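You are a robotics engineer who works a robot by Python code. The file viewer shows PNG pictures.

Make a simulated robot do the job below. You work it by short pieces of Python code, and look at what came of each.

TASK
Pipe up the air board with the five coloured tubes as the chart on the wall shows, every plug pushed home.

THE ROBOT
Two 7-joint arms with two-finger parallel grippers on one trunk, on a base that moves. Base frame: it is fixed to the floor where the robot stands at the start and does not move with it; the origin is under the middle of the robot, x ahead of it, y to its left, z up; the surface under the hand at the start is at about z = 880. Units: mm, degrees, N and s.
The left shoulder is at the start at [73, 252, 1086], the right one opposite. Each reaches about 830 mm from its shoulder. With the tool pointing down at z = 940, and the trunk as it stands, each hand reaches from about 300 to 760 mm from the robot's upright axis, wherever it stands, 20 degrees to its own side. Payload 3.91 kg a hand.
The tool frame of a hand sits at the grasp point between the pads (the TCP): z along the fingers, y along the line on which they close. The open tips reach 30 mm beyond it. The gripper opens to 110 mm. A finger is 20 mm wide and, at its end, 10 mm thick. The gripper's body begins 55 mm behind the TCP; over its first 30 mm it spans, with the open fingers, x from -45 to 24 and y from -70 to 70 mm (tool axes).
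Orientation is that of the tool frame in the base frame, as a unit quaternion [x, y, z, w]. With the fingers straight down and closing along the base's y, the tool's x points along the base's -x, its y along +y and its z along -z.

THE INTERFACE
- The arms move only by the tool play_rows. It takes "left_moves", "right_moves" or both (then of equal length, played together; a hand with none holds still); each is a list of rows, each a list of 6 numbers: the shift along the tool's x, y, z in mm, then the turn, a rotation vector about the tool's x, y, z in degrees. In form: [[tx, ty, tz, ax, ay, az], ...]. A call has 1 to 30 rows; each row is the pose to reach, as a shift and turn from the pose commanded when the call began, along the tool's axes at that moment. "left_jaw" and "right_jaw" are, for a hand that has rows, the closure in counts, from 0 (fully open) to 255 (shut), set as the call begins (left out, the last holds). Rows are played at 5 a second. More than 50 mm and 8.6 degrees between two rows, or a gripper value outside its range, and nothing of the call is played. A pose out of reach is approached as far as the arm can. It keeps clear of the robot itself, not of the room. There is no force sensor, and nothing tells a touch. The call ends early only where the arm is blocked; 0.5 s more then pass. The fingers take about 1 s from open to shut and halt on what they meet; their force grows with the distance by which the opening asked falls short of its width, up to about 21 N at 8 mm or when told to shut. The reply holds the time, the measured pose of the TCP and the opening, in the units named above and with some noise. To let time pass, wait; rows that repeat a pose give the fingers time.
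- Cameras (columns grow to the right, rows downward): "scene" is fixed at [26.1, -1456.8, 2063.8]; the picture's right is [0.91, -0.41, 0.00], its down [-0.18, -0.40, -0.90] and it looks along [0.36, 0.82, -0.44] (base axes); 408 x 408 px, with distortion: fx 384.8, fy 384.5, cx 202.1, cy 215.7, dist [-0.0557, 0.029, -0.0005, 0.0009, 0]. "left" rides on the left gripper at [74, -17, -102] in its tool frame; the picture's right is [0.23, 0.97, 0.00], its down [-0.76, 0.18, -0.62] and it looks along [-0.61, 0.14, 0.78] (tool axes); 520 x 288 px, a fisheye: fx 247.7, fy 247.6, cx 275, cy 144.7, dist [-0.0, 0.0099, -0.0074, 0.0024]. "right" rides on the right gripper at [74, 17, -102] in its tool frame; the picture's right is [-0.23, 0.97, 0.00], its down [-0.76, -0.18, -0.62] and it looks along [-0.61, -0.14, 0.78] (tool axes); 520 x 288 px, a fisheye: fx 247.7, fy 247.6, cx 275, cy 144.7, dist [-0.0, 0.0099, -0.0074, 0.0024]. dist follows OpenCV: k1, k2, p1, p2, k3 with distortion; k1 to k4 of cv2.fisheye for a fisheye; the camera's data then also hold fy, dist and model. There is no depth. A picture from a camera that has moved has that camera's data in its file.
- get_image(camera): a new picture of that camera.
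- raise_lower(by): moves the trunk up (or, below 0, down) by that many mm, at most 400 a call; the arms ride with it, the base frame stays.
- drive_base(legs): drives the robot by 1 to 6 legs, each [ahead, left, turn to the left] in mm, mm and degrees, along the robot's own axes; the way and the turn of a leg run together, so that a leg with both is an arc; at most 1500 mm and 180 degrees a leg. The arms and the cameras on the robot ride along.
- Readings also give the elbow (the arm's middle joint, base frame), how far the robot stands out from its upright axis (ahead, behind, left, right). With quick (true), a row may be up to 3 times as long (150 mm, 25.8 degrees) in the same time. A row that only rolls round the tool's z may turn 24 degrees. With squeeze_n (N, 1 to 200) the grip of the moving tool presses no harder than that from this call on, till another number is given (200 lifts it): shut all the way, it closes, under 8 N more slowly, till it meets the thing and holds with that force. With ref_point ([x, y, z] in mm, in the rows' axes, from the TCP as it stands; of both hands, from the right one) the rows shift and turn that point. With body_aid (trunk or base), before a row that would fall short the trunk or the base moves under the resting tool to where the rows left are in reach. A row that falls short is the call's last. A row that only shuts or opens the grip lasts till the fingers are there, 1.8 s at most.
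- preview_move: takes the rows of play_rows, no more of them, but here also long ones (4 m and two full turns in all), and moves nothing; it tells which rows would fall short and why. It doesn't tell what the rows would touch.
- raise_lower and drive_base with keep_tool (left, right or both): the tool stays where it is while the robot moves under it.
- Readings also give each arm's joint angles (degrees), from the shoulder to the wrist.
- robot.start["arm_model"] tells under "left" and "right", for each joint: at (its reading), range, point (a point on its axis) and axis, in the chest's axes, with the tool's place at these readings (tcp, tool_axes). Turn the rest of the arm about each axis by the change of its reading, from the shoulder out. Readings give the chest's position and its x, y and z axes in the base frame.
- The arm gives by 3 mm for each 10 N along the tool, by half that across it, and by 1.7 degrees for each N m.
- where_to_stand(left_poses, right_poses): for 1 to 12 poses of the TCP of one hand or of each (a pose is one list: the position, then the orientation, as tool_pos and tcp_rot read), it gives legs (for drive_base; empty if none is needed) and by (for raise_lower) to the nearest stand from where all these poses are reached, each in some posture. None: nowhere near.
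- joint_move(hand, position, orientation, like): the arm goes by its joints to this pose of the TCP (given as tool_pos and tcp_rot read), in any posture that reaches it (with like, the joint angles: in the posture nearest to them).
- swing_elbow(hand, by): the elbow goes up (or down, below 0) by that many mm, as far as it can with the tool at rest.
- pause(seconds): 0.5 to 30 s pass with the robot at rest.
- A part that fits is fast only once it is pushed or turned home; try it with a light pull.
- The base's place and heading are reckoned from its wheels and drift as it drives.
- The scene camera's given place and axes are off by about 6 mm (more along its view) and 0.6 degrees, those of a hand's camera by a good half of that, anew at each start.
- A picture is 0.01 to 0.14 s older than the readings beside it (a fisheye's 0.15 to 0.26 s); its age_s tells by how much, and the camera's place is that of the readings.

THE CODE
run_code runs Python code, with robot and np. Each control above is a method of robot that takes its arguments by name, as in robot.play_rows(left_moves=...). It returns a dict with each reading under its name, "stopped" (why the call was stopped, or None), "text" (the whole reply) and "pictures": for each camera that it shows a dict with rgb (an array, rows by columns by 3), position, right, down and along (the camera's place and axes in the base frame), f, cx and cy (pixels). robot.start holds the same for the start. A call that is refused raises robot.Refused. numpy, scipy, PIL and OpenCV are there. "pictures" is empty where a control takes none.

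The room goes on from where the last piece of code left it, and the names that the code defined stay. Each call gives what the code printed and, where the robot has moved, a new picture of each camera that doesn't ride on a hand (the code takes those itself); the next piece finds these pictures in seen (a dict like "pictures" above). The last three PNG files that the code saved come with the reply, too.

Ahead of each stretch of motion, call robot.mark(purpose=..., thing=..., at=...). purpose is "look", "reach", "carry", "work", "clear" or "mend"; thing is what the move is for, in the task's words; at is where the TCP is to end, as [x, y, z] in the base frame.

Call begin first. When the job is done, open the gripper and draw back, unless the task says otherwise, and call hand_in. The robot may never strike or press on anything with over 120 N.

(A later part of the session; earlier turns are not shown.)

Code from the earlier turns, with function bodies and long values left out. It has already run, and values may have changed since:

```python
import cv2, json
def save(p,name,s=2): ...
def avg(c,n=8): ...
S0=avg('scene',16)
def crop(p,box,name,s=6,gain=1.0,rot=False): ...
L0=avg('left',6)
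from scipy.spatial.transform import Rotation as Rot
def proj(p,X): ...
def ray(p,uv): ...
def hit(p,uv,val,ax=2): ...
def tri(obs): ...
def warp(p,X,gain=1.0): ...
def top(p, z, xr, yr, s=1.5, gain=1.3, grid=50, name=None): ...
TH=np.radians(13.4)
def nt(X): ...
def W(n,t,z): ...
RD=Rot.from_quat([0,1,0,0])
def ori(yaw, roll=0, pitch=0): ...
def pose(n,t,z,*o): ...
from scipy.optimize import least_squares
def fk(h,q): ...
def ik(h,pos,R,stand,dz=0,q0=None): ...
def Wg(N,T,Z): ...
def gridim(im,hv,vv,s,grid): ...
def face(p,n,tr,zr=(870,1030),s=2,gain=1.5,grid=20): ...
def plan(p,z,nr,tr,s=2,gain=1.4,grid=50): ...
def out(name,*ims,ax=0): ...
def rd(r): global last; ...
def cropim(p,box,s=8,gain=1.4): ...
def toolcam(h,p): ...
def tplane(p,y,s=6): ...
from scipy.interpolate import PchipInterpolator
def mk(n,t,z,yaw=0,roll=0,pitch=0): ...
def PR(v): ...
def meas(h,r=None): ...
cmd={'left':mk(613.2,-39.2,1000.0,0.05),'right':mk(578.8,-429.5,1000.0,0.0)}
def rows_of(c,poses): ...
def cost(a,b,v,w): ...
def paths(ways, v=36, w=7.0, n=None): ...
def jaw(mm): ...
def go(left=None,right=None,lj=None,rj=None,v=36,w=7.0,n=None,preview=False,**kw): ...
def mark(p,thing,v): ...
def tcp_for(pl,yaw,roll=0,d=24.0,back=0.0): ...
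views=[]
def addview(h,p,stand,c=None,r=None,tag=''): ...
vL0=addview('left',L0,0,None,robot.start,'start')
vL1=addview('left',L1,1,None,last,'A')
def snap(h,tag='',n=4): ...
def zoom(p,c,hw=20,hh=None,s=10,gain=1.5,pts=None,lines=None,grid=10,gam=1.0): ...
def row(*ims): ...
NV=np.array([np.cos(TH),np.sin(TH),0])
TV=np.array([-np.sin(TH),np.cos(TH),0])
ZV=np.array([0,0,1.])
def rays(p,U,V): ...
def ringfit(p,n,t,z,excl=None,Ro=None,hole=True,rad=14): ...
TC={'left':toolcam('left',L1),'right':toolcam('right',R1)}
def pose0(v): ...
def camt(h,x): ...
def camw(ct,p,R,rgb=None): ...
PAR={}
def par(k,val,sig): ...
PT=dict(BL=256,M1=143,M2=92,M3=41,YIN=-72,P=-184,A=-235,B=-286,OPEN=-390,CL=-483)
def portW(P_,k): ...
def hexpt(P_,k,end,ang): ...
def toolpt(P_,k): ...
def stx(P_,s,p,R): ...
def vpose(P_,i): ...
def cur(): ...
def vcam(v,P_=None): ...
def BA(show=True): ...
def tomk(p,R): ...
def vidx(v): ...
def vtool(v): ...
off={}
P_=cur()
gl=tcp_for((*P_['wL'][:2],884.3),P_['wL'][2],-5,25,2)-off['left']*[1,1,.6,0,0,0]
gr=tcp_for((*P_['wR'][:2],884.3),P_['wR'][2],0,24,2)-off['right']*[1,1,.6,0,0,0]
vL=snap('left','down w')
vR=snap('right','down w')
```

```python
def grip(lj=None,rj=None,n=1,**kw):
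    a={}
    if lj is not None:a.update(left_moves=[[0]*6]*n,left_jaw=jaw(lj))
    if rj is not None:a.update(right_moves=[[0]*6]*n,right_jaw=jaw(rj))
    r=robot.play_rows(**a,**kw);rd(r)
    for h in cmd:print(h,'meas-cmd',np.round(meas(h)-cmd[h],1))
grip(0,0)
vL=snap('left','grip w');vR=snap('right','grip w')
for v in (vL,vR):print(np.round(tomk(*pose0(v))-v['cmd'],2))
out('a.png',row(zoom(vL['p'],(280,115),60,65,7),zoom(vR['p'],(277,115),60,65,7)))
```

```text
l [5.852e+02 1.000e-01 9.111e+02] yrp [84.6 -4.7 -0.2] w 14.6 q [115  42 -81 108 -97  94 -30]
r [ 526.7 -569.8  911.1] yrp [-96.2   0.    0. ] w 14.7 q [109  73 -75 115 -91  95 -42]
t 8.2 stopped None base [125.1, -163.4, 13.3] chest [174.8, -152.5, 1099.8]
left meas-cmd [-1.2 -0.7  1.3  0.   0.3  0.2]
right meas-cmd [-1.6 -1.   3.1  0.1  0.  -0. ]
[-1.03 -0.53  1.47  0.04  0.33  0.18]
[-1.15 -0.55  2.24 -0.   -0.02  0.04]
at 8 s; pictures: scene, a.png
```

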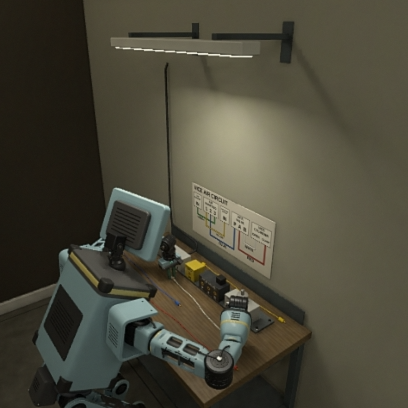

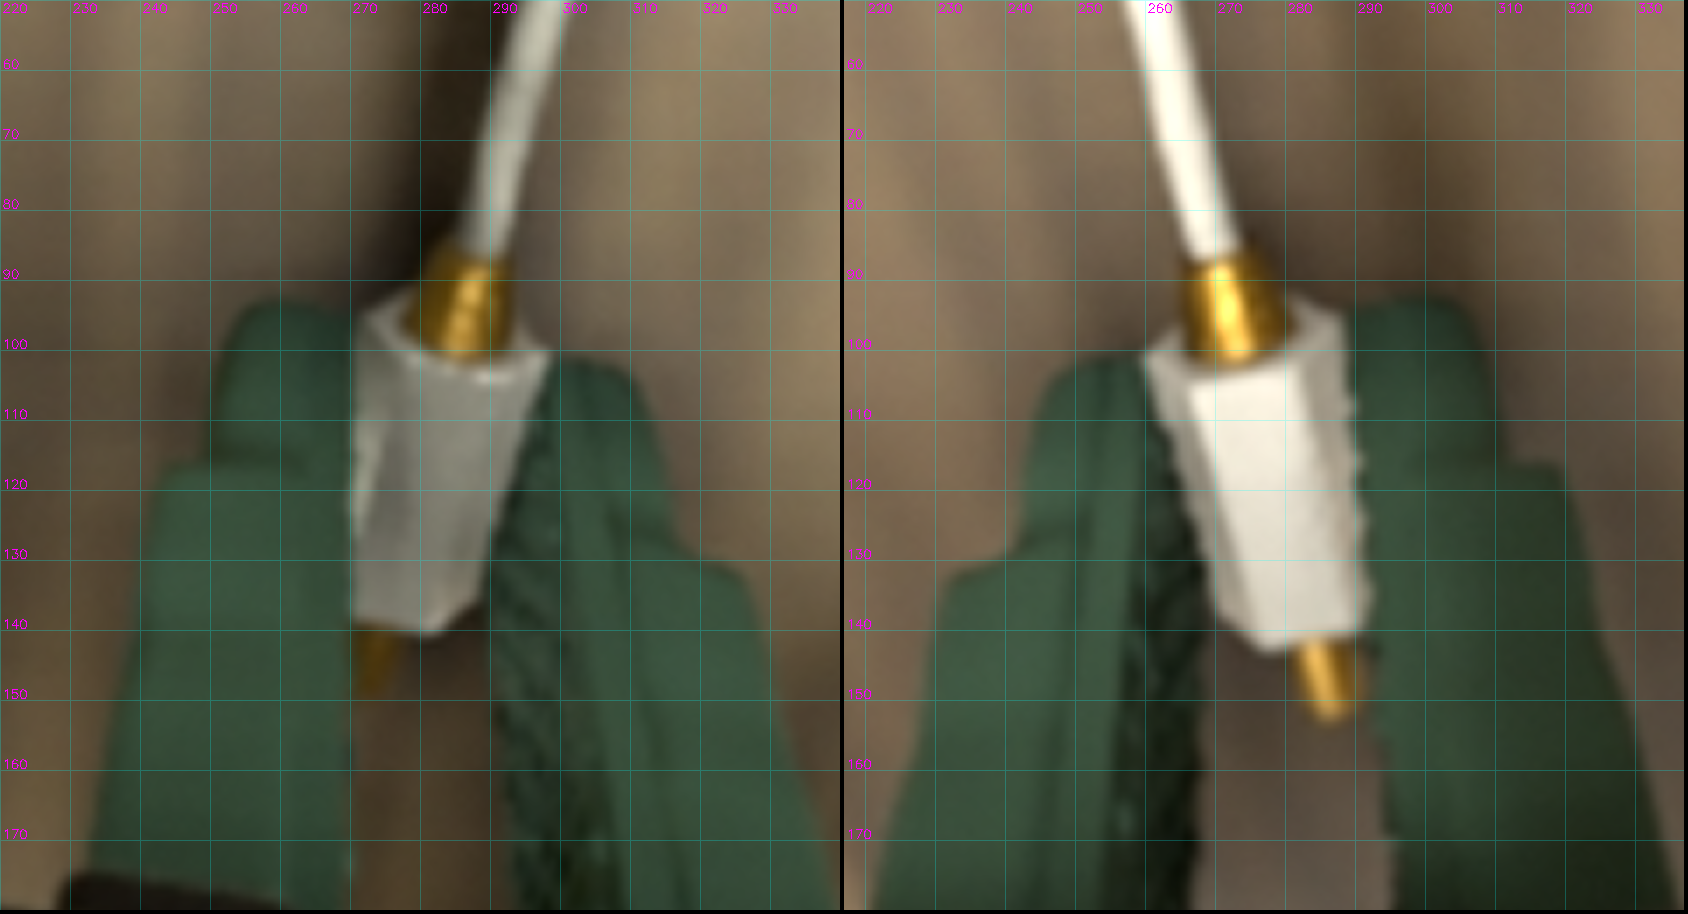

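```python
from scipy.ndimage import map_coordinates, gaussian_filter
HL,HR,STEM=26.7,8.28,12.0
def plugpts(c,R,end,ang):  # plug frame: x forward, y left, z up
    a=np.radians(ang);return c+R.apply([end*HL/2,HR*np.cos(a),HR*np.sin(a)])
def plug_edges(cam,c,R):
    vis=[(R.apply([0,np.cos(np.radians(a+30)),np.sin(np.radians(a+30))])@(cam['position']-(plugpts(c,R,0,a)+plugpts(c,R,0,a+60))/2))>12 for a in range(0,360,60)]
    E=[]
    for i in range(6):
        a=60*i
        if vis[i] or vis[i-1]:E.append(((-1,a),(1,a),9,1.0 if vis[i]!=vis[i-1] else 0.5))
        if vis[i]:E.append(((1,a),(1,a+60),4,1.0));E.append(((-1,a),(-1,a+60),3,0.6))
    return E
def wire(cam,c,R):
    ls=[proj(cam,[plugpts(c,R,*e[0]),plugpts(c,R,*e[1])]) for e in plug_edges(cam,c,R)]
    a=np.linspace(0,2*np.pi,17);ls.append(proj(cam,c+R.apply(np.stack([0*a+HL/2+STEM,2.5*np.cos(a),2.5*np.sin(a)],1))));return ls
def plugfit(cam,make,x0,sig,mask=None,srch=(4,3,2,1.5,1.5),x_init=None):
    img=np.sqrt(np.asarray(cam['rgb'],float)+4);x0=np.array(x0,float);x=x0.copy() if x_init is None else np.array(x_init,float)
    for sr in srch:
        c,R=make(x);obs=[]
        for e in plug_edges(cam,c,R):
            A,B=proj(cam,[plugpts(c,R,*e[0]),plugpts(c,R,*e[1])]);d=(B-A)/np.linalg.norm(B-A);nr=np.array([-d[1],d[0]])
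            for u in np.linspace(.2,.8,e[2]) if e[2]<9 else np.linspace(.1,.9,9):
                q=A+u*(B-A)
                if mask is not None and mask(q[0],q[1]):continue
                s=np.arange(-sr-1,sr+1.01,.125);pr=0
                for o in (-.8,0,.8):
                    Q=q+o*d+s[:,None]*nr;pr=pr+np.stack([map_coordinates(img[...,k],[Q[:,1],Q[:,0]],order=3,mode='nearest',prefilter=False) for k in range(3)],1)/3
                g=np.linalg.norm(pr[16:]-pr[:-16],axis=1);j=np.argmax(g)
                if 0<j<len(g)-1 and g[j]>0.35:obs.append((e,u,q+s[8+j]*nr,nr,e[3]*min(1,g[j]/1.5)))
        def f(x):
            c,R=make(x);X=np.array([plugpts(c,R,*o[0][0])*(1-o[1])+plugpts(c,R,*o[0][1])*o[1] for o in obs])
            r=((proj(cam,X)-np.array([o[2] for o in obs]))*np.array([o[3] for o in obs])).sum(1)*np.array([o[4] for o in obs])/0.5
            r=np.sign(r)*np.sqrt(np.log1p(r*r))
            return np.r_[r,(x-x0)/sig]
        s_=least_squares(f,x,x_scale=np.minimum(sig,1));x=s_.x
    return x,len(obs),float(np.sqrt(np.mean(s_.fun[:len(obs)]**2))*.5)
def mk_tool(x): return np.array(x[:3]),RD*Rot.from_euler('ZYX',[x[3],-x[4],x[5]],degrees=True)   # yaw left, pitch up, roll
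def mk_world(x): return W(*x[:3]),Rot.from_euler('ZYX',[x[3]+np.degrees(TH),-x[4],x[5]],degrees=True)
def tcam(v):
    q=camt(v['h'],cur()['cam'+v['h']]);q['rgb']=v['p']['rgb'];return q
FM={'left':lambda U,V:(U<272.5)|((U>296.5-(V-100)*0.27+3)&(V<127))|((V>=127)&(U>290.0+(V-127)*0.03)),
    'right':lambda U,V:(U>286+(V-95)*0.11)|((U<258+(V-100)*0.3-2)&(V<128))|((V>=128)&(U<268.5))}
held={}
def inhand(v,x0,sig=(2,.7,.4,1.5,1.,6),show=None):
    cam=tcam(v);x,n,e=plugfit(cam,mk_tool,x0,np.array(sig),FM[v['h']]);print(v['h'],'in hand',np.round(x,2),n,round(e,2))
    return x,zoom(cam,(280,125),40,50,8,lines=wire(cam,*mk_tool(x)),grid=0,gam=.8)
ims=[]
for v,k in ((vL,'wL'),(vR,'wR')):
    p,R=vpose(cur(),vidx(v));pw=R.inv().apply(W(*cur()[k][:2],cur()['hex'][2])-p);print(pw)
    x,im=inhand(v,[pw[0],0,pw[2],0,0,4.7 if k=='wL' else 0]);held[v['h']]=x;ims.append(im)
for v,k in ((views[4],'wL'),(views[5],'wR')):
    cam=vcam(v);x,n,e=plugfit(cam,mk_world,[*(cur()[k][:2]+1),883.4,cur()[k][2]+2,0,0],np.array([5,5,.01,5,.01,.01]));print(np.round(x,2),n,e,cur()[k])
    ims.append(zoom(cam,(280,90),25,50,8,lines=wire(cam,*mk_world(x)),grid=0))
out('a.png',row(*ims))
```

```text
[-2.27369845 -1.68890782 28.06003027]
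left in hand [-2.81  0.41 28.04  0.9   0.05  2.85] 28 0.13
[-1.90422382  1.77717129 26.77701801]
right in hand [-2.14 -0.51 26.68 -0.14  0.54 -0.51] 33 0.18
[589.65   2.14 883.4   84.1    0.     0.  ] 53 0.202700167732665 [589.52545741   2.20538125  84.47621952]
[ 528.68 -571.17  883.4   -95.93    0.     -0.  ] 55 0.20963127314721872 [ 528.71946943 -571.46499933  -96.64802086]
at 8 s; pictures: none, as the robot has not moved
```

View /workdir/runs/start0/a.png

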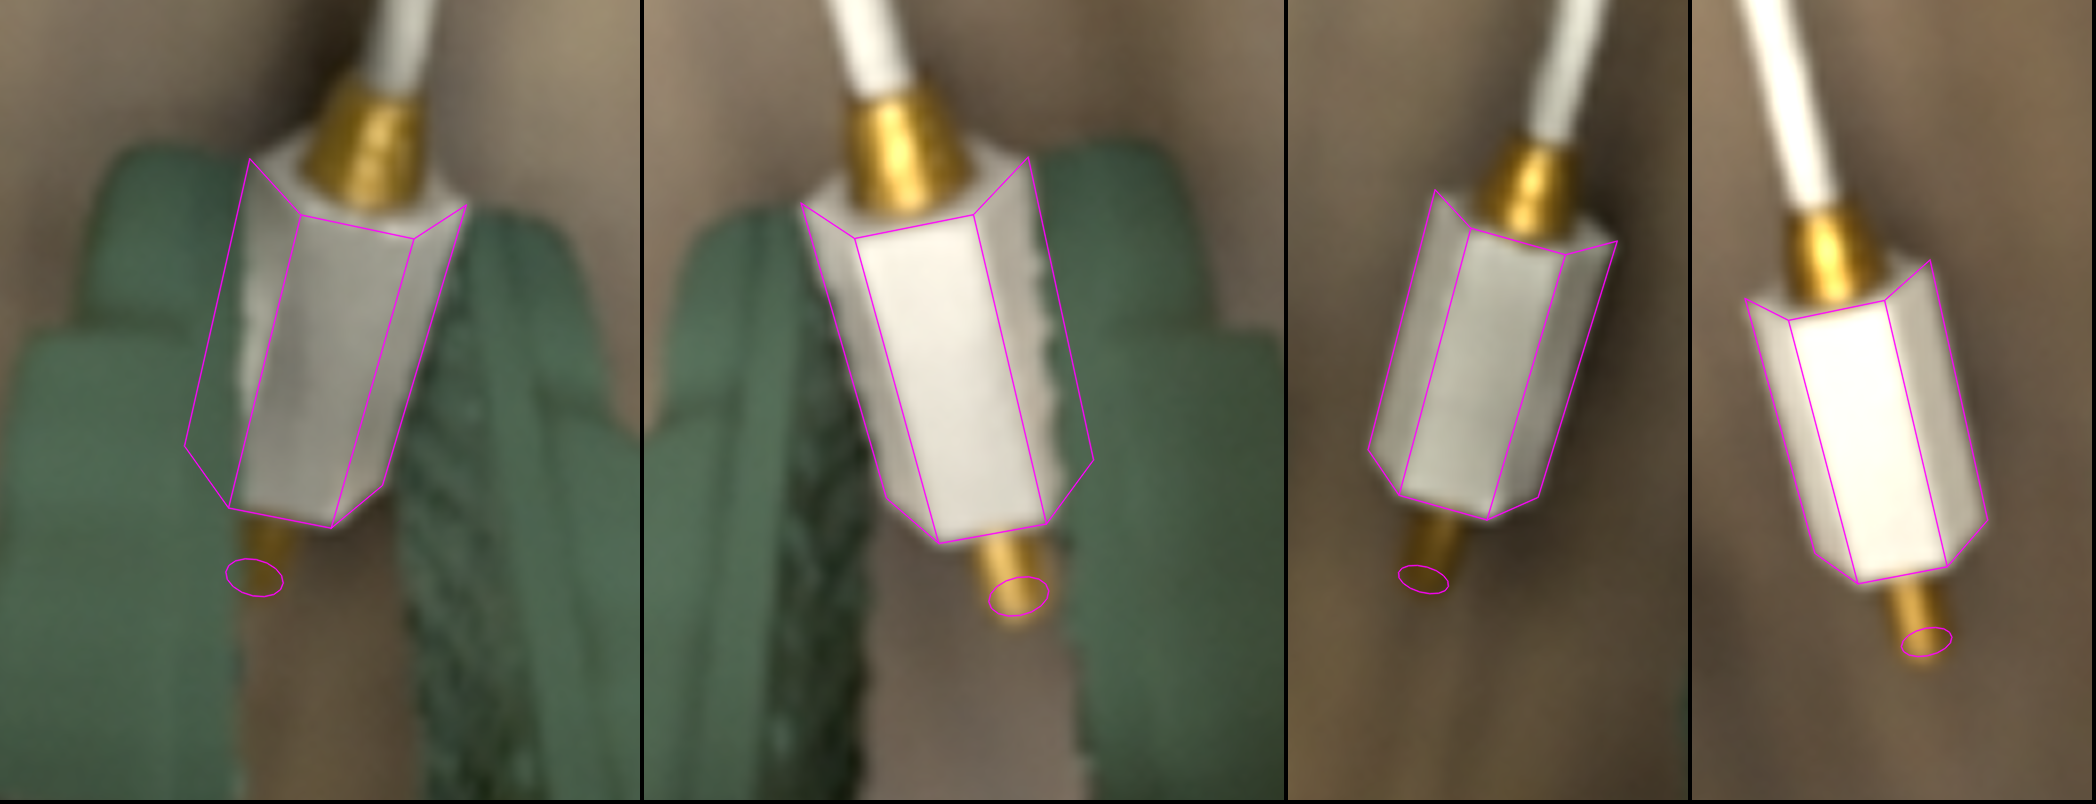

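```python
STEM=13.0
def hitn(p,uv,n):
    w=ray(p,uv);return nt(p['position']+w*(n-p['position']@NV)/(w@NV))
# scene offset from cylinder face ports
for nm,uv in [('OPEN',(95+940/7-.43,225+555/7-.43)),('CL',(95+1035/7-.43,225+630/7-.43))]:print(nm,np.round(hitn(S0,uv,635),1))
for nm,q in [('top front right',(1070,612)),('top back right',(1157,566)),('top front left',(908,485)),('rod top',(1033,457)),('rod foot',(1033,485)),('boss foot front',(1020,543)),('knob top',(882,368))]:
    uv=(95+q[0]/7-.43,225+q[1]/7-.43);print(nm,[np.round(hitn(S0,uv,n)).tolist() for n in (635,670,705)])
c0,c1=vcam(vL0),vcam(vL1)
for nm,a,b in [('noz foot',(1372,648),(1428,636)),('bend',(1412,722),(1470,712)),('tip',(1478,749),(1517,743)),('knob front-left-top',(125,662),(42,440)),('blaster back',(1335,682),(1345,668))]:
    X,e=tri([(c0,np.array(a)/3-.33),(c1,np.array(b)/3-.33)]);print(nm,np.round(nt(X)),e)
def ins_pose(h,port,gap,side=0,up=0):
    P_=cur();c,R=mk_tool(held[h]);tip=c+R.apply([HL/2+STEM,0,0])
    yw=P_['board'][1]-held[h][3];pt=-held[h][4]*0.0;Rt=ori(yw,0,pt)
    p=portW(P_,port)-NV*gap+TV*side+ZV*up-Rt.apply(tip);return np.r_[nt(p),yw,0,pt]
pl=ins_pose('left','B',12,-7);pr=ins_pose('right','CL',20,6);print(pl,pr)
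wl=[mk(584,-12,935,75,-3),mk(580,-90,990,45),mk(590,-220,1000,10),pl]
wr=[mk(528,-565,935,-85),mk(540,-545,990,-50),mk(575,-500,1000,-10),pr]
go(wl,wr,preview=True)
out('a.png',row(zoom(S0,(240,295),40,35,12,gain=1.3),zoom(L0,(55,205),50,60,7)))
```

```text
OPEN [ 635.  -382.8  928.8]
CL [ 635.  -474.4  927.8]
top front right [[635.0, -504.0, 962.0], [670.0, -470.0, 921.0], [705.0, -436.0, 881.0]]
top back right [[635.0, -572.0, 1042.0], [670.0, -540.0, 1004.0], [705.0, -509.0, 966.0]]
top front left [[635.0, -349.0, 965.0], [670.0, -309.0, 924.0], [705.0, -270.0, 884.0]]
rod top [[635.0, -464.0, 1056.0], [670.0, -428.0, 1019.0], [705.0, -393.0, 982.0]]
rod foot [[635.0, -465.0, 1036.0], [670.0, -430.0, 998.0], [705.0, -394.0, 960.0]]
boss foot front [[635.0, -456.0, 986.0], [670.0, -421.0, 946.0], [705.0, -385.0, 906.0]]
knob top [[635.0, -320.0, 1042.0], [670.0, -279.0, 1004.0], [705.0, -238.0, 966.0]]
noz foot [692. 244. 970.] [array([-0.4, -0.8]), array([0.3, 0.7])]
bend [ 692.  246. 1009.] [array([0.2, 0.5]), array([-0.2, -0.4])]
tip [ 692.  276. 1028.] [array([-0., -0.]), array([0., 0.])]
knob front-left-top [ 654. -242. 1012.] [array([1. , 0.6]), array([-1.2, -1.1])]
blaster back [766. 282. 936.] [array([-1.8, -3.2]), array([1.5, 3.3])]
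[ 602.80776938 -293.86134002  955.94983857   -1.20426673    0.
   -0.        ] [ 5.94435212e+02 -4.75886711e+02  9.54364477e+02 -1.71158485e-01
  0.00000000e+00 -0.00000000e+00]
18 rows: every row is in reach
at 8 s; pictures: scene, a.png
```

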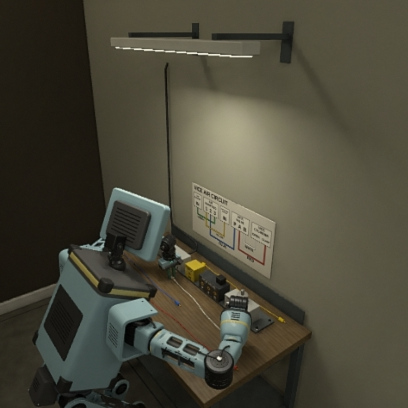

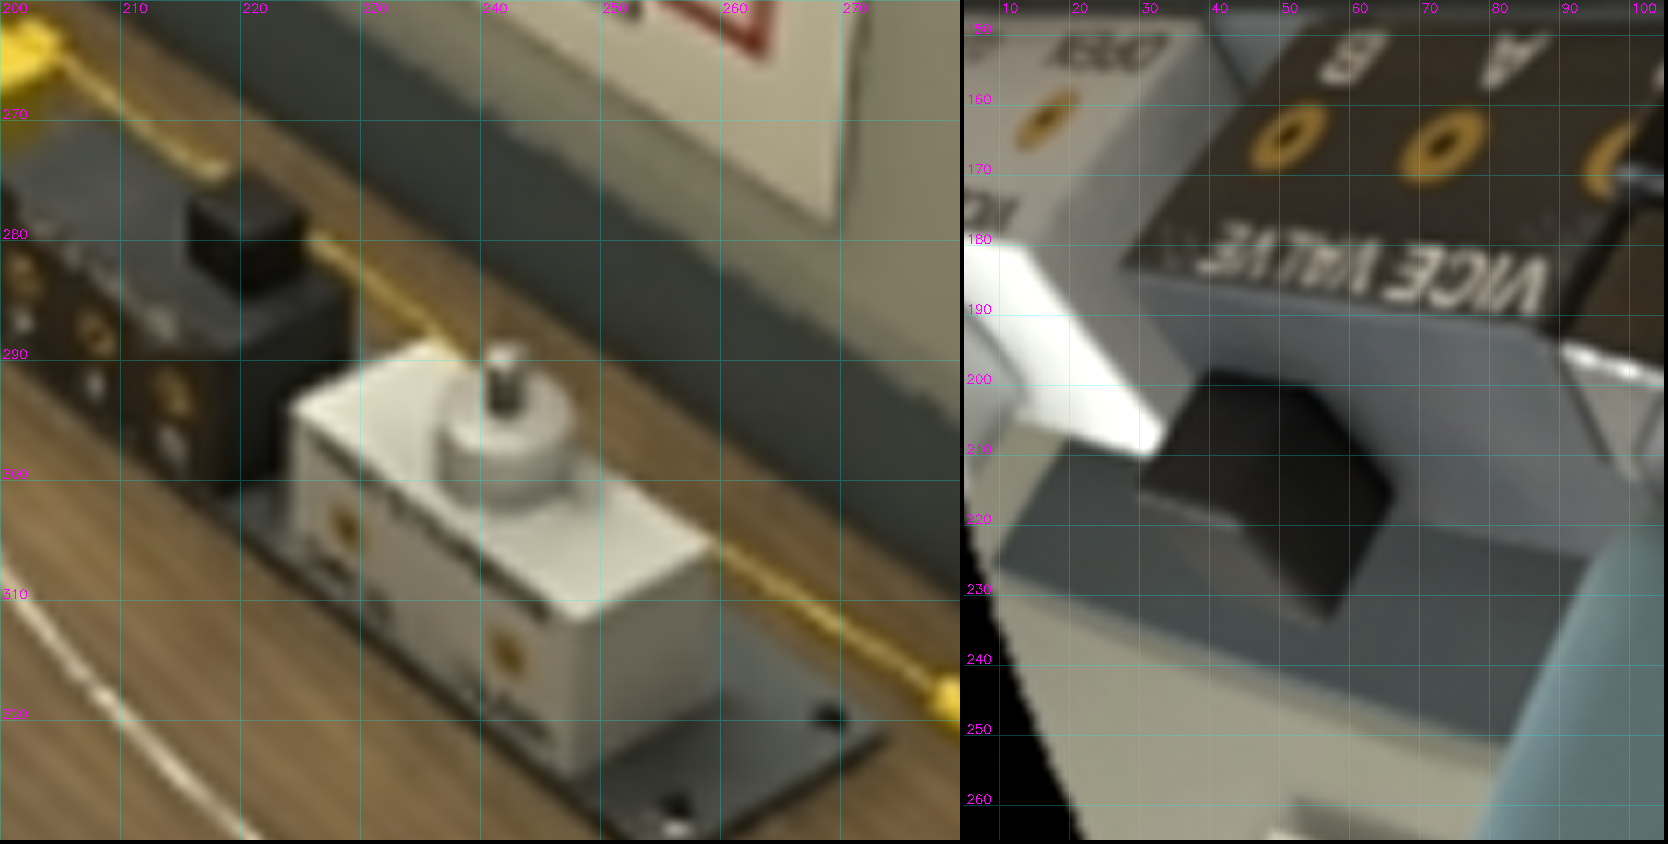

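```python
mark('carry','white tube',pl)
go(wl,wr,v=30,w=6)
vL=snap('left','pre B');vR=snap('right','wait')
save(vL['p'],'a.png',3);save(vR['p'],'b.png',3)
def predict(v,ks):
    c=vcam(v);return {k:proj(c,portW(cur(),k)) for k in ks}
ims=[]
for v in (vL,vR):
    x,im=inhand(v,held[v['h']]);ims.append(zoom(v['p'],(280,135),50,55,8,pts=list(predict(v,PT).values()),lines=wire(tcam(v),*mk_tool(x)),gam=.8))
out('c.png',row(*ims))
```

```text
l [ 602.1 -294.1  956.9] yrp [-1.3  0.1 -0.1] w 14.6 q [ 124   -8  -85   63  -89   96 -110]
r [ 594.6 -477.4  954.7] yrp [ 0.   0.1 -0.5] w 14.7 q [ 117   53  -76  103  -90  101 -130]
t 12.9 stopped None base [125.1, -163.4, 13.3] chest [175.5, -152.7, 1099.4]
left meas-cmd [-0.7 -0.2  1.  -0.1  0.1  0.1]
right meas-cmd [ 0.1 -1.5  0.3  0.2  0.1  0.5]
left in hand [-2.93  0.29 28.09  0.62 -0.28  3.51] 29 0.2
right in hand [-2.02 -0.32 26.61  0.36  1.04  0.37] 33 0.22
at 13 s; pictures: scene, a.png, b.png, c.png
```

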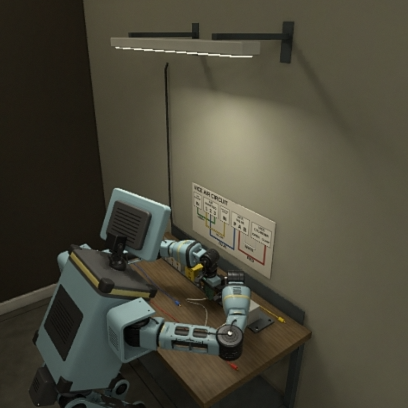

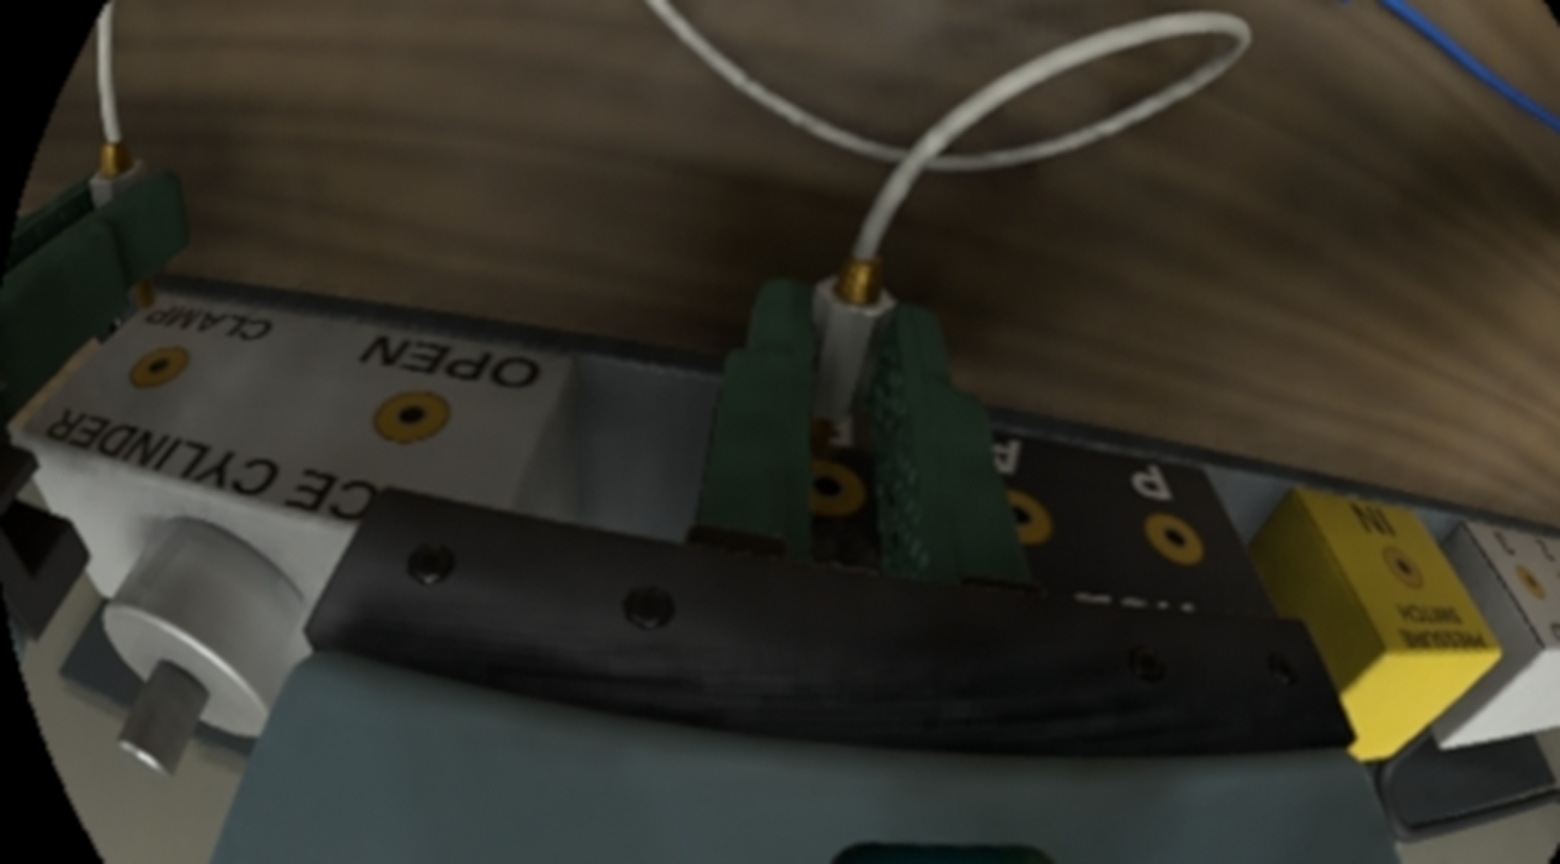

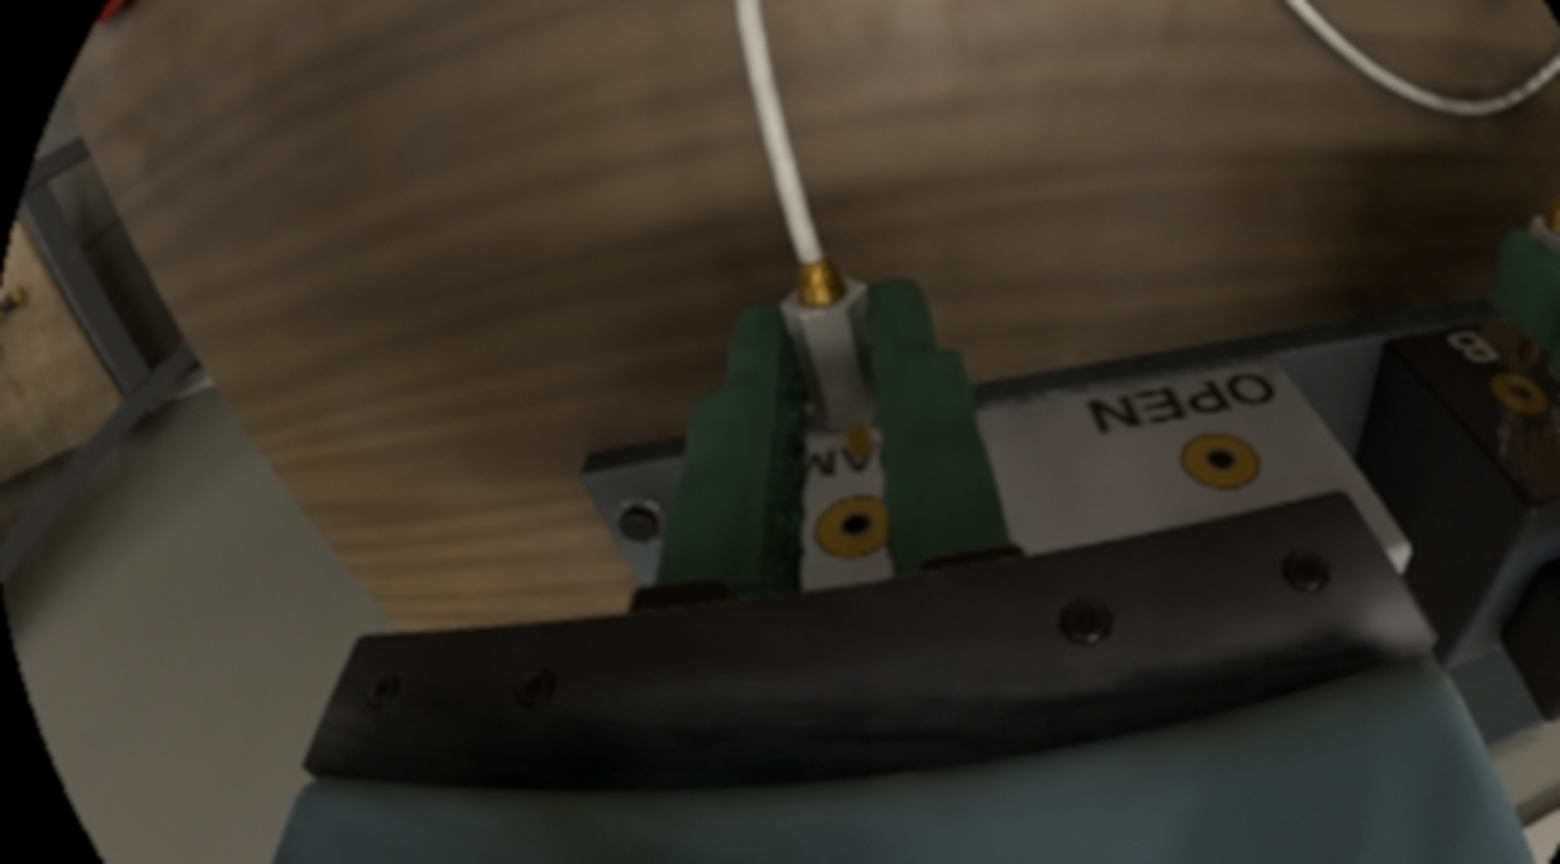

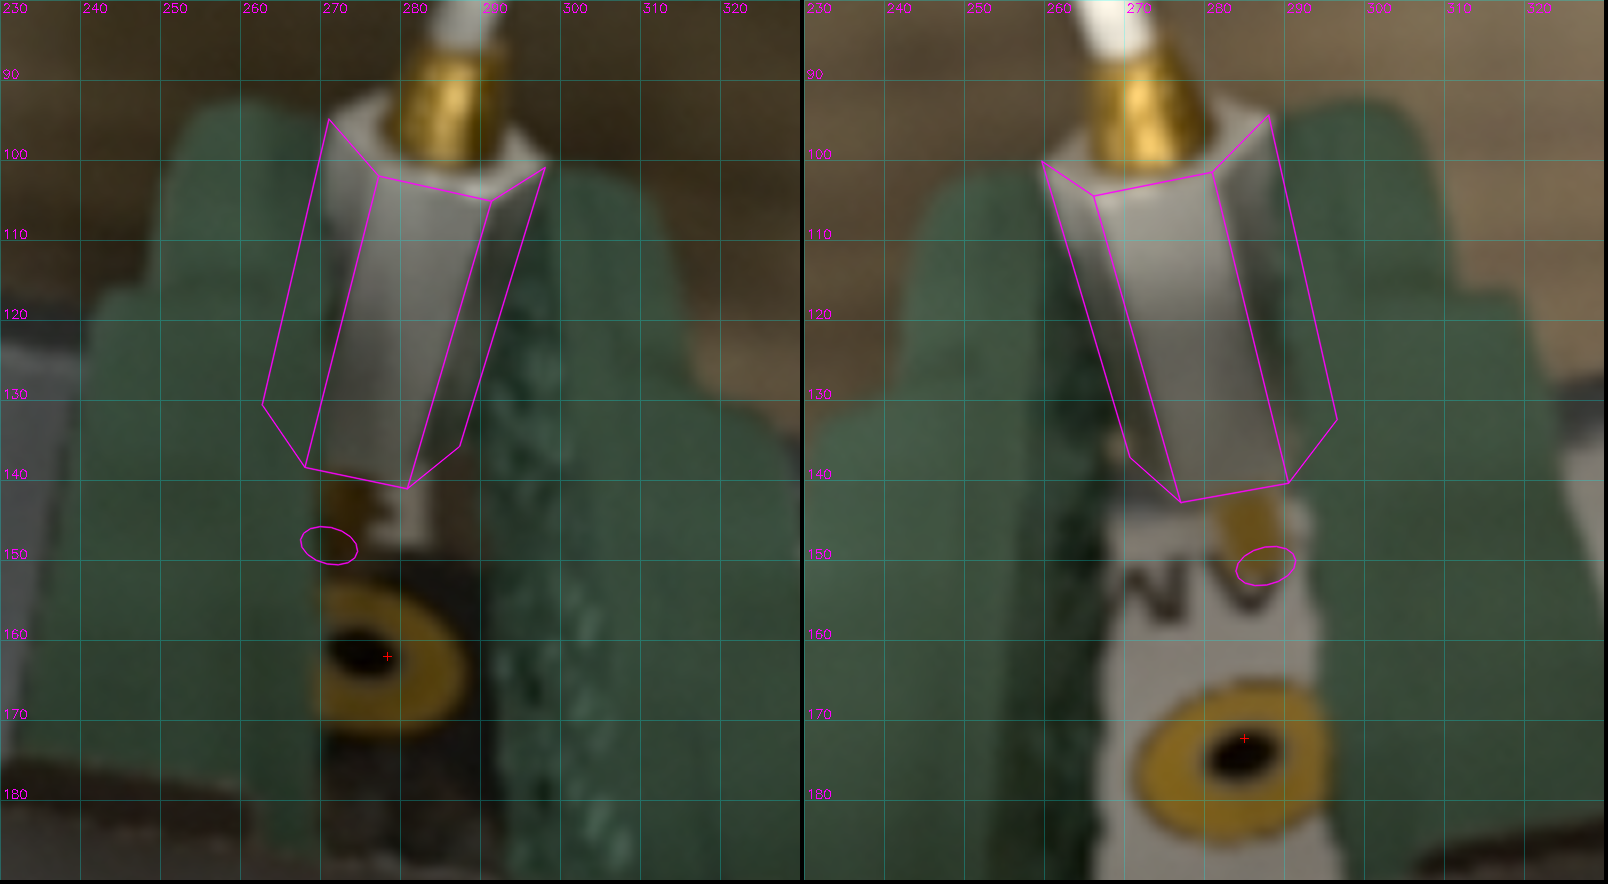

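```python
def addports(v,ks,excl=None,show=True):
    c=vcam(v)
    for k in ks:
        pw=nt(portW(cur(),k));pr_=proj(c,W(*pw))
        uv,x,e=ringfit(c,pw[0],pw[1],pw[2],excl.get(k) if isinstance(excl,dict) else excl,rad=13);v['obs'][k]=uv
        if show:print(v['h'],k,np.round(uv,2),'d',np.round(uv-pr_,2),np.round(x[2:],2),round(e,1))
GAP={'left':lambda U,V:(U<272)|(U>289)|((V<153)&(U<279))|(V<150)|(V>184),'right':lambda U,V:(U<270)|(U>292.5)|(V<154)|(V>190)}
addports(vL,['CL','OPEN','P','YIN','M3']);addports(vL,['B'],GAP['left'])
addports(vR,['OPEN']);addports(vR,['CL'],GAP['right'])
BA()
for v in (vL,vR):print(np.round(vtool(v)-v['cmd'],2))
c=vcam(vL)
for nm,a,b in [('rod top',(146,750),None),('rod front foot',(175,662),None)]:print(nm,[np.round(hitn(c,np.array(a)/3,n)).tolist() for n in (675,680,685,692)])
```

```text
left CL [ 52.45 121.55] d [-1.12 -1.71] [10.74  2.94] 2.9
left OPEN [136.73 137.96] d [-2.06 -1.2 ] [10.49  3.12] 3.4
left P [391.13 178.86] d [-2.98  0.72] [9.41 3.12] 2.2
left YIN [467.45 188.5 ] d [-2.29  1.23] [11.19  2.76] 2.5
left M3 [509.92 193.35] d [-2.    1.55] [10.01  2.02] 2.1
left B [275.12 161.71] d [-3.3  -0.28] [9.55 3.42] 1.7
right OPEN [406.39 152.74] d [-0.02  2.24] [10.32  3.08] 3.7
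right CL [284.9  174.52] d [-0.13  2.25] [10.32  3.18] 3.7
camleft [ 2.34 -4.58 -1.38 -0.25  0.02  0.  ] +- [0.51 0.25 0.65 0.06 0.17 0.07]
camright [ 0.08 -2.15  2.66  0.03  0.5  -0.23] +- [0.5  0.24 0.64 0.08 0.18 0.09]
pad [ 9.7  29.87  0.57] +- [0.17 0.46 0.18]
scr [ 23.29  25.07  45.62 -63.75] +- [0.5  0.23 0.4  0.63]
bar [ 23.17  54.42 -55.64] +- [0.61 0.62 0.71]
board [ 6.4512e+02 -3.2000e-01  9.2807e+02] +- [0.37 0.06 0.81]
st0 [-1.07  4.34 -0.07] +- [0.81 0.81 0.1 ]
st1 [0. 0. 0.] +- [0. 0. 0.]
tBL [245.95] +- [1.39]
tM1 [134.75] +- [0.97]
tM2 [84.61] +- [0.79]
tM3 [34.14] +- [0.64]
tYIN [-76.5] +- [0.45]
tP [-186.96] +- [0.4]
tA [-237.02] +- [0.42]
tB [-287.23] +- [0.35]
tOPEN [-392.49] +- [0.33]
tCL [-482.98] +- [0.41]
hex [ 26.76   8.29 883.46] +- [0.19 0.09 0.95]
wL [589.75   2.04  84.62] +- [0.36 0.53 0.35]
wR [ 528.76 -571.66  -96.7 ] +- [0.36 0.59 0.37]
left tool [[0.0, -0.6], [0.6, 0.1], [-0.1, 0.2], [-0.1, -0.9], [0.0, -0.0], [0.1, 0.2], [-0.4, 0.7], [-0.1, -0.0], [0.1, -0.1], [0.0, 0.1], [-0.2, 0.2], [0.4, -0.7], [0.4, 0.2]]
right tool [[0.5, -0.0], [0.3, 0.9], [0.4, 0.3], [0.6, -0.2], [0.2, 0.3], [0.2, -0.1], [1.3, 0.7], [0.0, -0.0], [-0.1, 0.0], [-0.1, 0.0], [-0.0, -0.1], [-0.3, 0.2], [-0.5, 0.5]]
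0 left start rms 0.26 max 0.71 [-0.    0.01 -0.52  0.03  0.02 -0.  ]
2 left A rms 0.33 max 0.8 [ 0.78 -0.48  0.31  0.05 -0.01 -0.14]
3 right A rms 0.38 max 1.17 [ 0.15 -1.02  0.13 -0.06 -0.01 -0.01]
4 left hover w rms 0.46 max 0.89 [-0.28 -0.22  0.62 -0.    0.   -0.02]
5 right hover w rms 0.4 max 0.76 [ 0.19  0.23 -0.15  0.01 -0.   -0.  ]
6 left down w rms 0.39 max 0.67 [ 0.24  0.43  0.27  0.01 -0.    0.  ]
7 right down w rms 0.27 max 0.73 [ 0.23 -0.02 -0.07  0.    0.    0.01]
10 left pre B rms 0.13 max 0.23 [-0.55  1.33  0.41 -0.1  -0.03  0.21]
11 right wait rms 0.07 max 0.09 [-0.76 -0.23 -0.97 -0.02  0.02  0.01]
[-0.29  0.99  0.84  0.08 -0.    0.09]
[-0.32 -0.91 -1.24  0.15  0.01  0.45]
rod top [[675.0, -435.0, 1021.0], [680.0, -439.0, 1019.0], [685.0, -443.0, 1018.0], [692.0, -449.0, 1016.0]]
rod front foot [[675.0, -440.0, 997.0], [680.0, -444.0, 994.0], [685.0, -448.0, 992.0], [692.0, -454.0, 989.0]]
at 13 s; pictures: none, as the robot has not moved
```

```python
def boxlines(cam,p,R,x=(-45,24),y=(-54,54),z=(-85,-55)):
    ls=[];import itertools
    C=np.array(list(itertools.product(x,y,z)),float)
    for i in range(8):
        for j in range(i):
            if (C[i]!=C[j]).sum()==1:ls.append(proj(cam,p+R.apply(np.linspace(C[i],C[j],8))))
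    return ls
p,R=vpose(cur(),vidx(vR));im1=zoom(vL['p'],(45,170),45,70,6,gain=3,gam=.7,lines=boxlines(vcam(vL),p,R),grid=0)
p,R=vpose(cur(),vidx(vL));im2=zoom(vR['p'],(475,170),45,70,6,gain=3,gam=.7,lines=boxlines(vcam(vR),p,R),grid=0)
p,R=PR(vL0['meas']);im3=zoom(S0,(163,250),22,28,15,gain=1.8,lines=boxlines(S0,p+W(-10,8,0),R),grid=0)
out('a.png',row(im1,im2,im3))
```

```text
at 13 s; pictures: a.png
```

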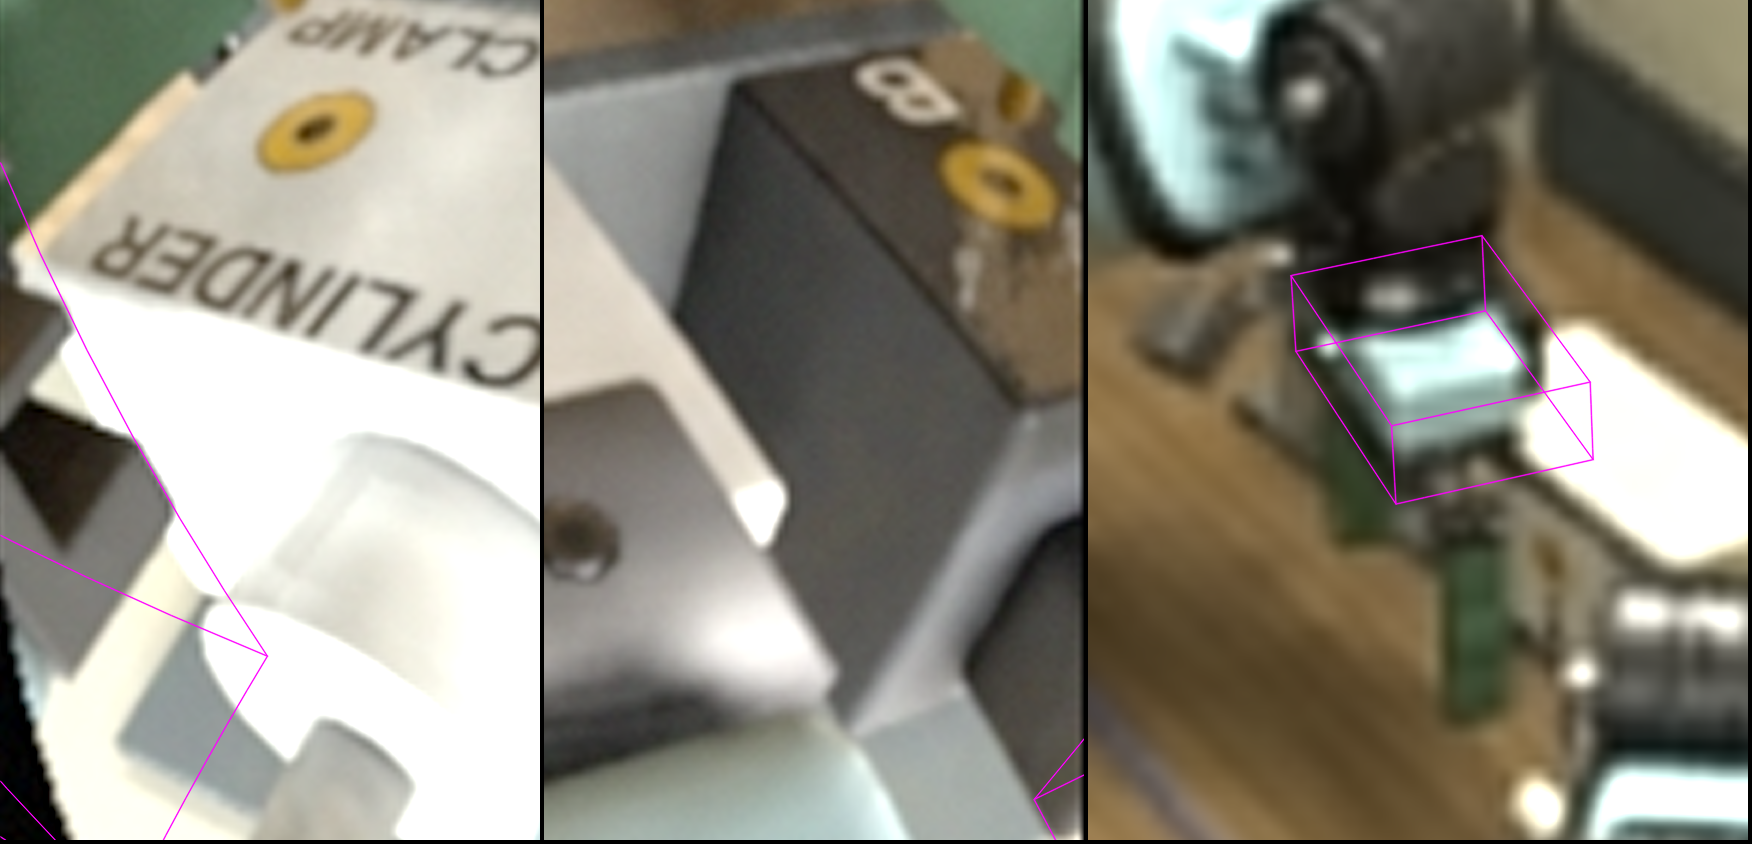

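```python
def hold_from_grip(v,pw_n,pw_t,roll=0):
    p,R=vpose(cur(),vidx(v));pw=R.inv().apply(W(pw_n,pw_t,cur()['hex'][2])-p)
    return inhand(v,[pw[0],0,pw[2],0,0,roll],sig=(2,.7,.4,.5,.7,6))
for i,k,rl in ((8,'wL',4.7),(9,'wR',0)):
    held[views[i]['h']]=hold_from_grip(views[i],*cur()[k][:2],rl)[0]
for v in (vL,vR): off[v['h']]=vtool(v)-v['cmd']
def aim(h,port,gap,side=0,up=0):
    a=ins_pose(h,port,gap,side,up);a[:3]-=off[h][:3];return a
def state(v,port,ks,show=True):
    addports(v,ks,show=False);BA(False)
    x,im=inhand(v,held[v['h']],sig=(2,.5,.4,.5,1.5,3))
    p,R=vpose(cur(),vidx(v));c,Rp=mk_tool(x);tip=p+R.apply(c+Rp.apply([HL/2+STEM,0,0]))
    d=nt(tip-portW(cur(),port));print('tool-cmd',np.round(vtool(v)-v['cmd'],2),'tip-port (depth,left,up)',np.round(d,2))
    cam=vcam(v);a=np.linspace(0,2*np.pi,33);pw=portW(cur(),port)
    ring=proj(cam,pw+10*(np.cos(a)[:,None]*TV+np.sin(a)[:,None]*ZV))
    return x,zoom(v['p'],(280,130),40,45,9,lines=wire(tcam(v),*mk_tool(x))+[ring],gain=2.2,gam=.8,grid=0),zoom(v['p'],(280,130),40,45,9,gain=2.2,gam=.8,grid=0)
mark('work','white tube plug into vice valve B',aim('left','B',-13))
go([aim('left','B',5),aim('left','B',2),aim('left','B',-3)],n=8)
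vL=snap('left','enter B')
x,a,b=state(vL,'B',['CL','OPEN','P','YIN']);out('a.png',row(a,b))
```

```text
left in hand [-2.950e+00  4.500e-01  2.805e+01  3.200e-01  1.000e-02  3.200e+00] 31 0.19
right in hand [-2.05 -0.52 26.64 -0.08  0.34 -0.62] 33 0.19
l [ 617.6 -288.2  954.8] yrp [-0.8  0.1  0.1] w 14.6 q [ 124   -9  -85   59  -89   96 -113]
r [ 594.7 -477.4  954.7] yrp [-0.1 -0.  -0.1] w 14.7 q [ 117   53  -76  103  -90  101 -130]
t 14.6 stopped None base [125.1, -163.4, 13.3] chest [175.5, -152.8, 1099.4]
left meas-cmd [-0.6  0.3 -0.5 -0.1  0.1 -0.1]
left in hand [-2.9   0.32 28.13  0.57 -0.47  3.66] 36 0.19
tool-cmd [-1.9  -0.72 -0.58 -0.18  0.07 -0.06] tip-port (depth,left,up) [ 1.21 -1.66 -1.89]
at 15 s; pictures: scene, a.png
```

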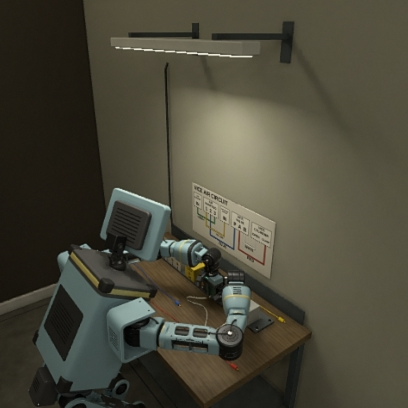

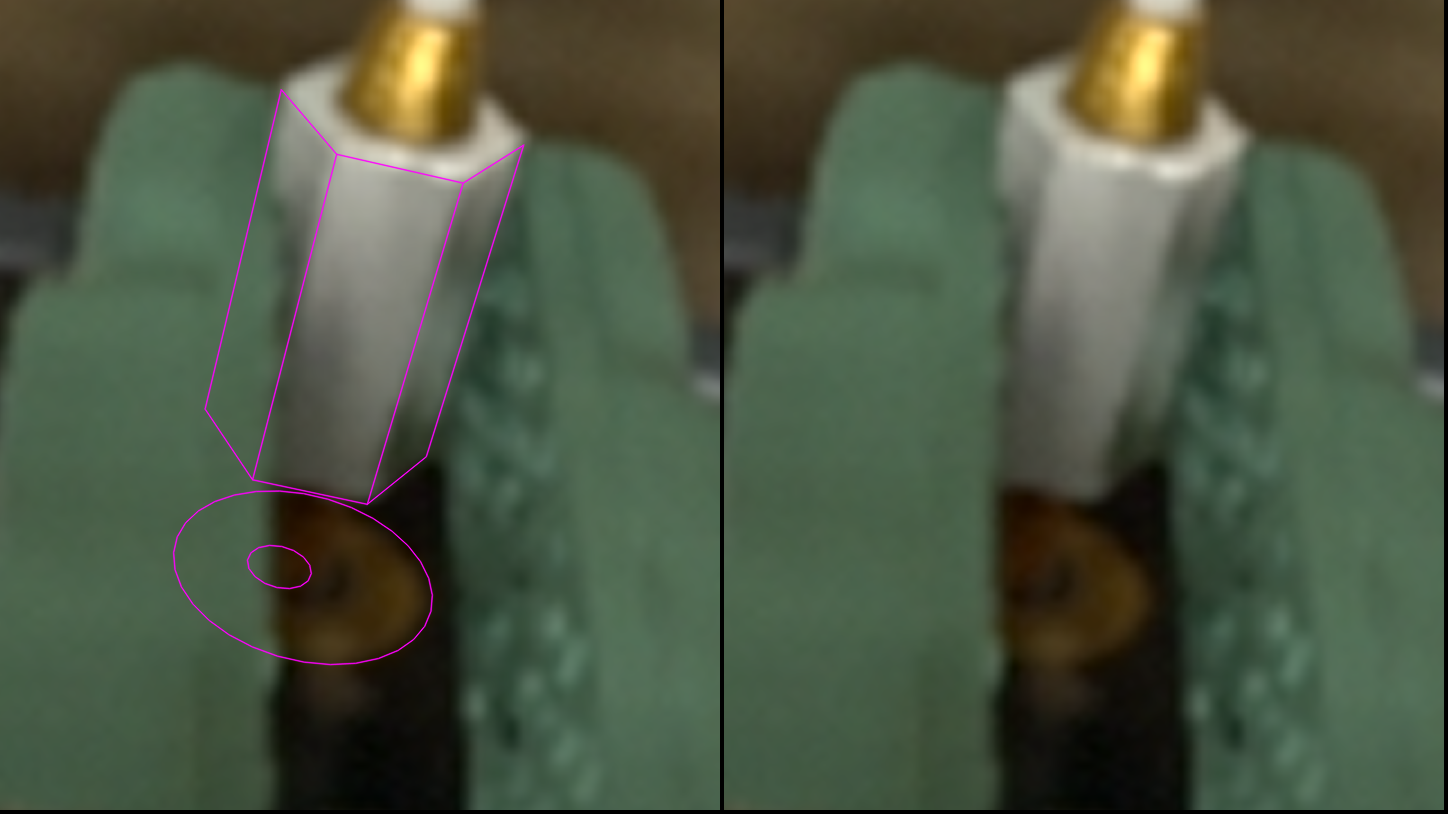

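```python
def paths(ways,v=36,w=7.0,n=None):
    hs=list(ways);K=len(ways[hs[0]]);pts={h:np.array([cmd[h]]+list(ways[h])) for h in hs}
    c=[max(max(cost(pts[h][k],pts[h][k+1],v,w) for h in hs),0.8) for k in range(K)]
    s=np.r_[0,np.cumsum(c)];N=n or max(3,int(np.ceil(s[-1]*1.05+3)))
    while True:
        k=(np.arange(N*20)+.5)/20;a=min(2.0,N*.3);b=min(4.5,N*.7)
        sp=np.minimum(k/a,1)*np.sin(np.pi/2*np.minimum((N-k)/b,1))**3
        e=np.cumsum(sp)[19::20];e/=e[-1]
        res={h:PchipInterpolator(s,pts[h])(e*s[-1]) for h in hs}
        if all(cost(x,y,49,8.4)<=1 for h in hs for x,y in zip([cmd[h]]+list(res[h][:-1]),res[h])):return res
        N+=1
print(np.round(tomk(*pose0(vL))-vL['cmd'],2),np.round(PAR['v%d'%vidx(vL)]['x'],2))
go([cmd['left']+[0,1.4,1.4,0,0,0]],n=3)
vL=snap('left','enter B2');print(np.round(tomk(*pose0(vL))-vL['cmd'],2))
x,a,b=state(vL,'B',['CL','OPEN','P','YIN']);out('a.png',row(a,b))
```

```text
[-1.09 -0.96 -0.55 -0.14  0.09 -0.06] [-0.84  0.04 -0.03 -0.02  0.   -0.04]
l [ 617.7 -287.9  956.8] yrp [-0.8  0.   0.1] w 14.6 q [ 124   -9  -85   59  -89   96 -113]
r [ 594.8 -477.3  954.6] yrp [-0.1 -0.  -0.1] w 14.7 q [ 117   53  -76  103  -90  101 -130]
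t 15.3 stopped None base [125.1, -163.4, 13.3] chest [175.6, -152.7, 1099.4]
left meas-cmd [-0.5 -0.8  0.1 -0.1  0.  -0.1]
[-0.67 -0.57 -0.74 -0.12  0.05 -0.08]
left in hand [-2.86  0.31 28.13  0.55 -0.44  3.79] 33 0.19
tool-cmd [-0.88 -1.68 -1.42 -0.25  0.06 -0.09] tip-port (depth,left,up) [ 2.2  -1.47 -1.62]
at 15 s; pictures: scene, a.png
```

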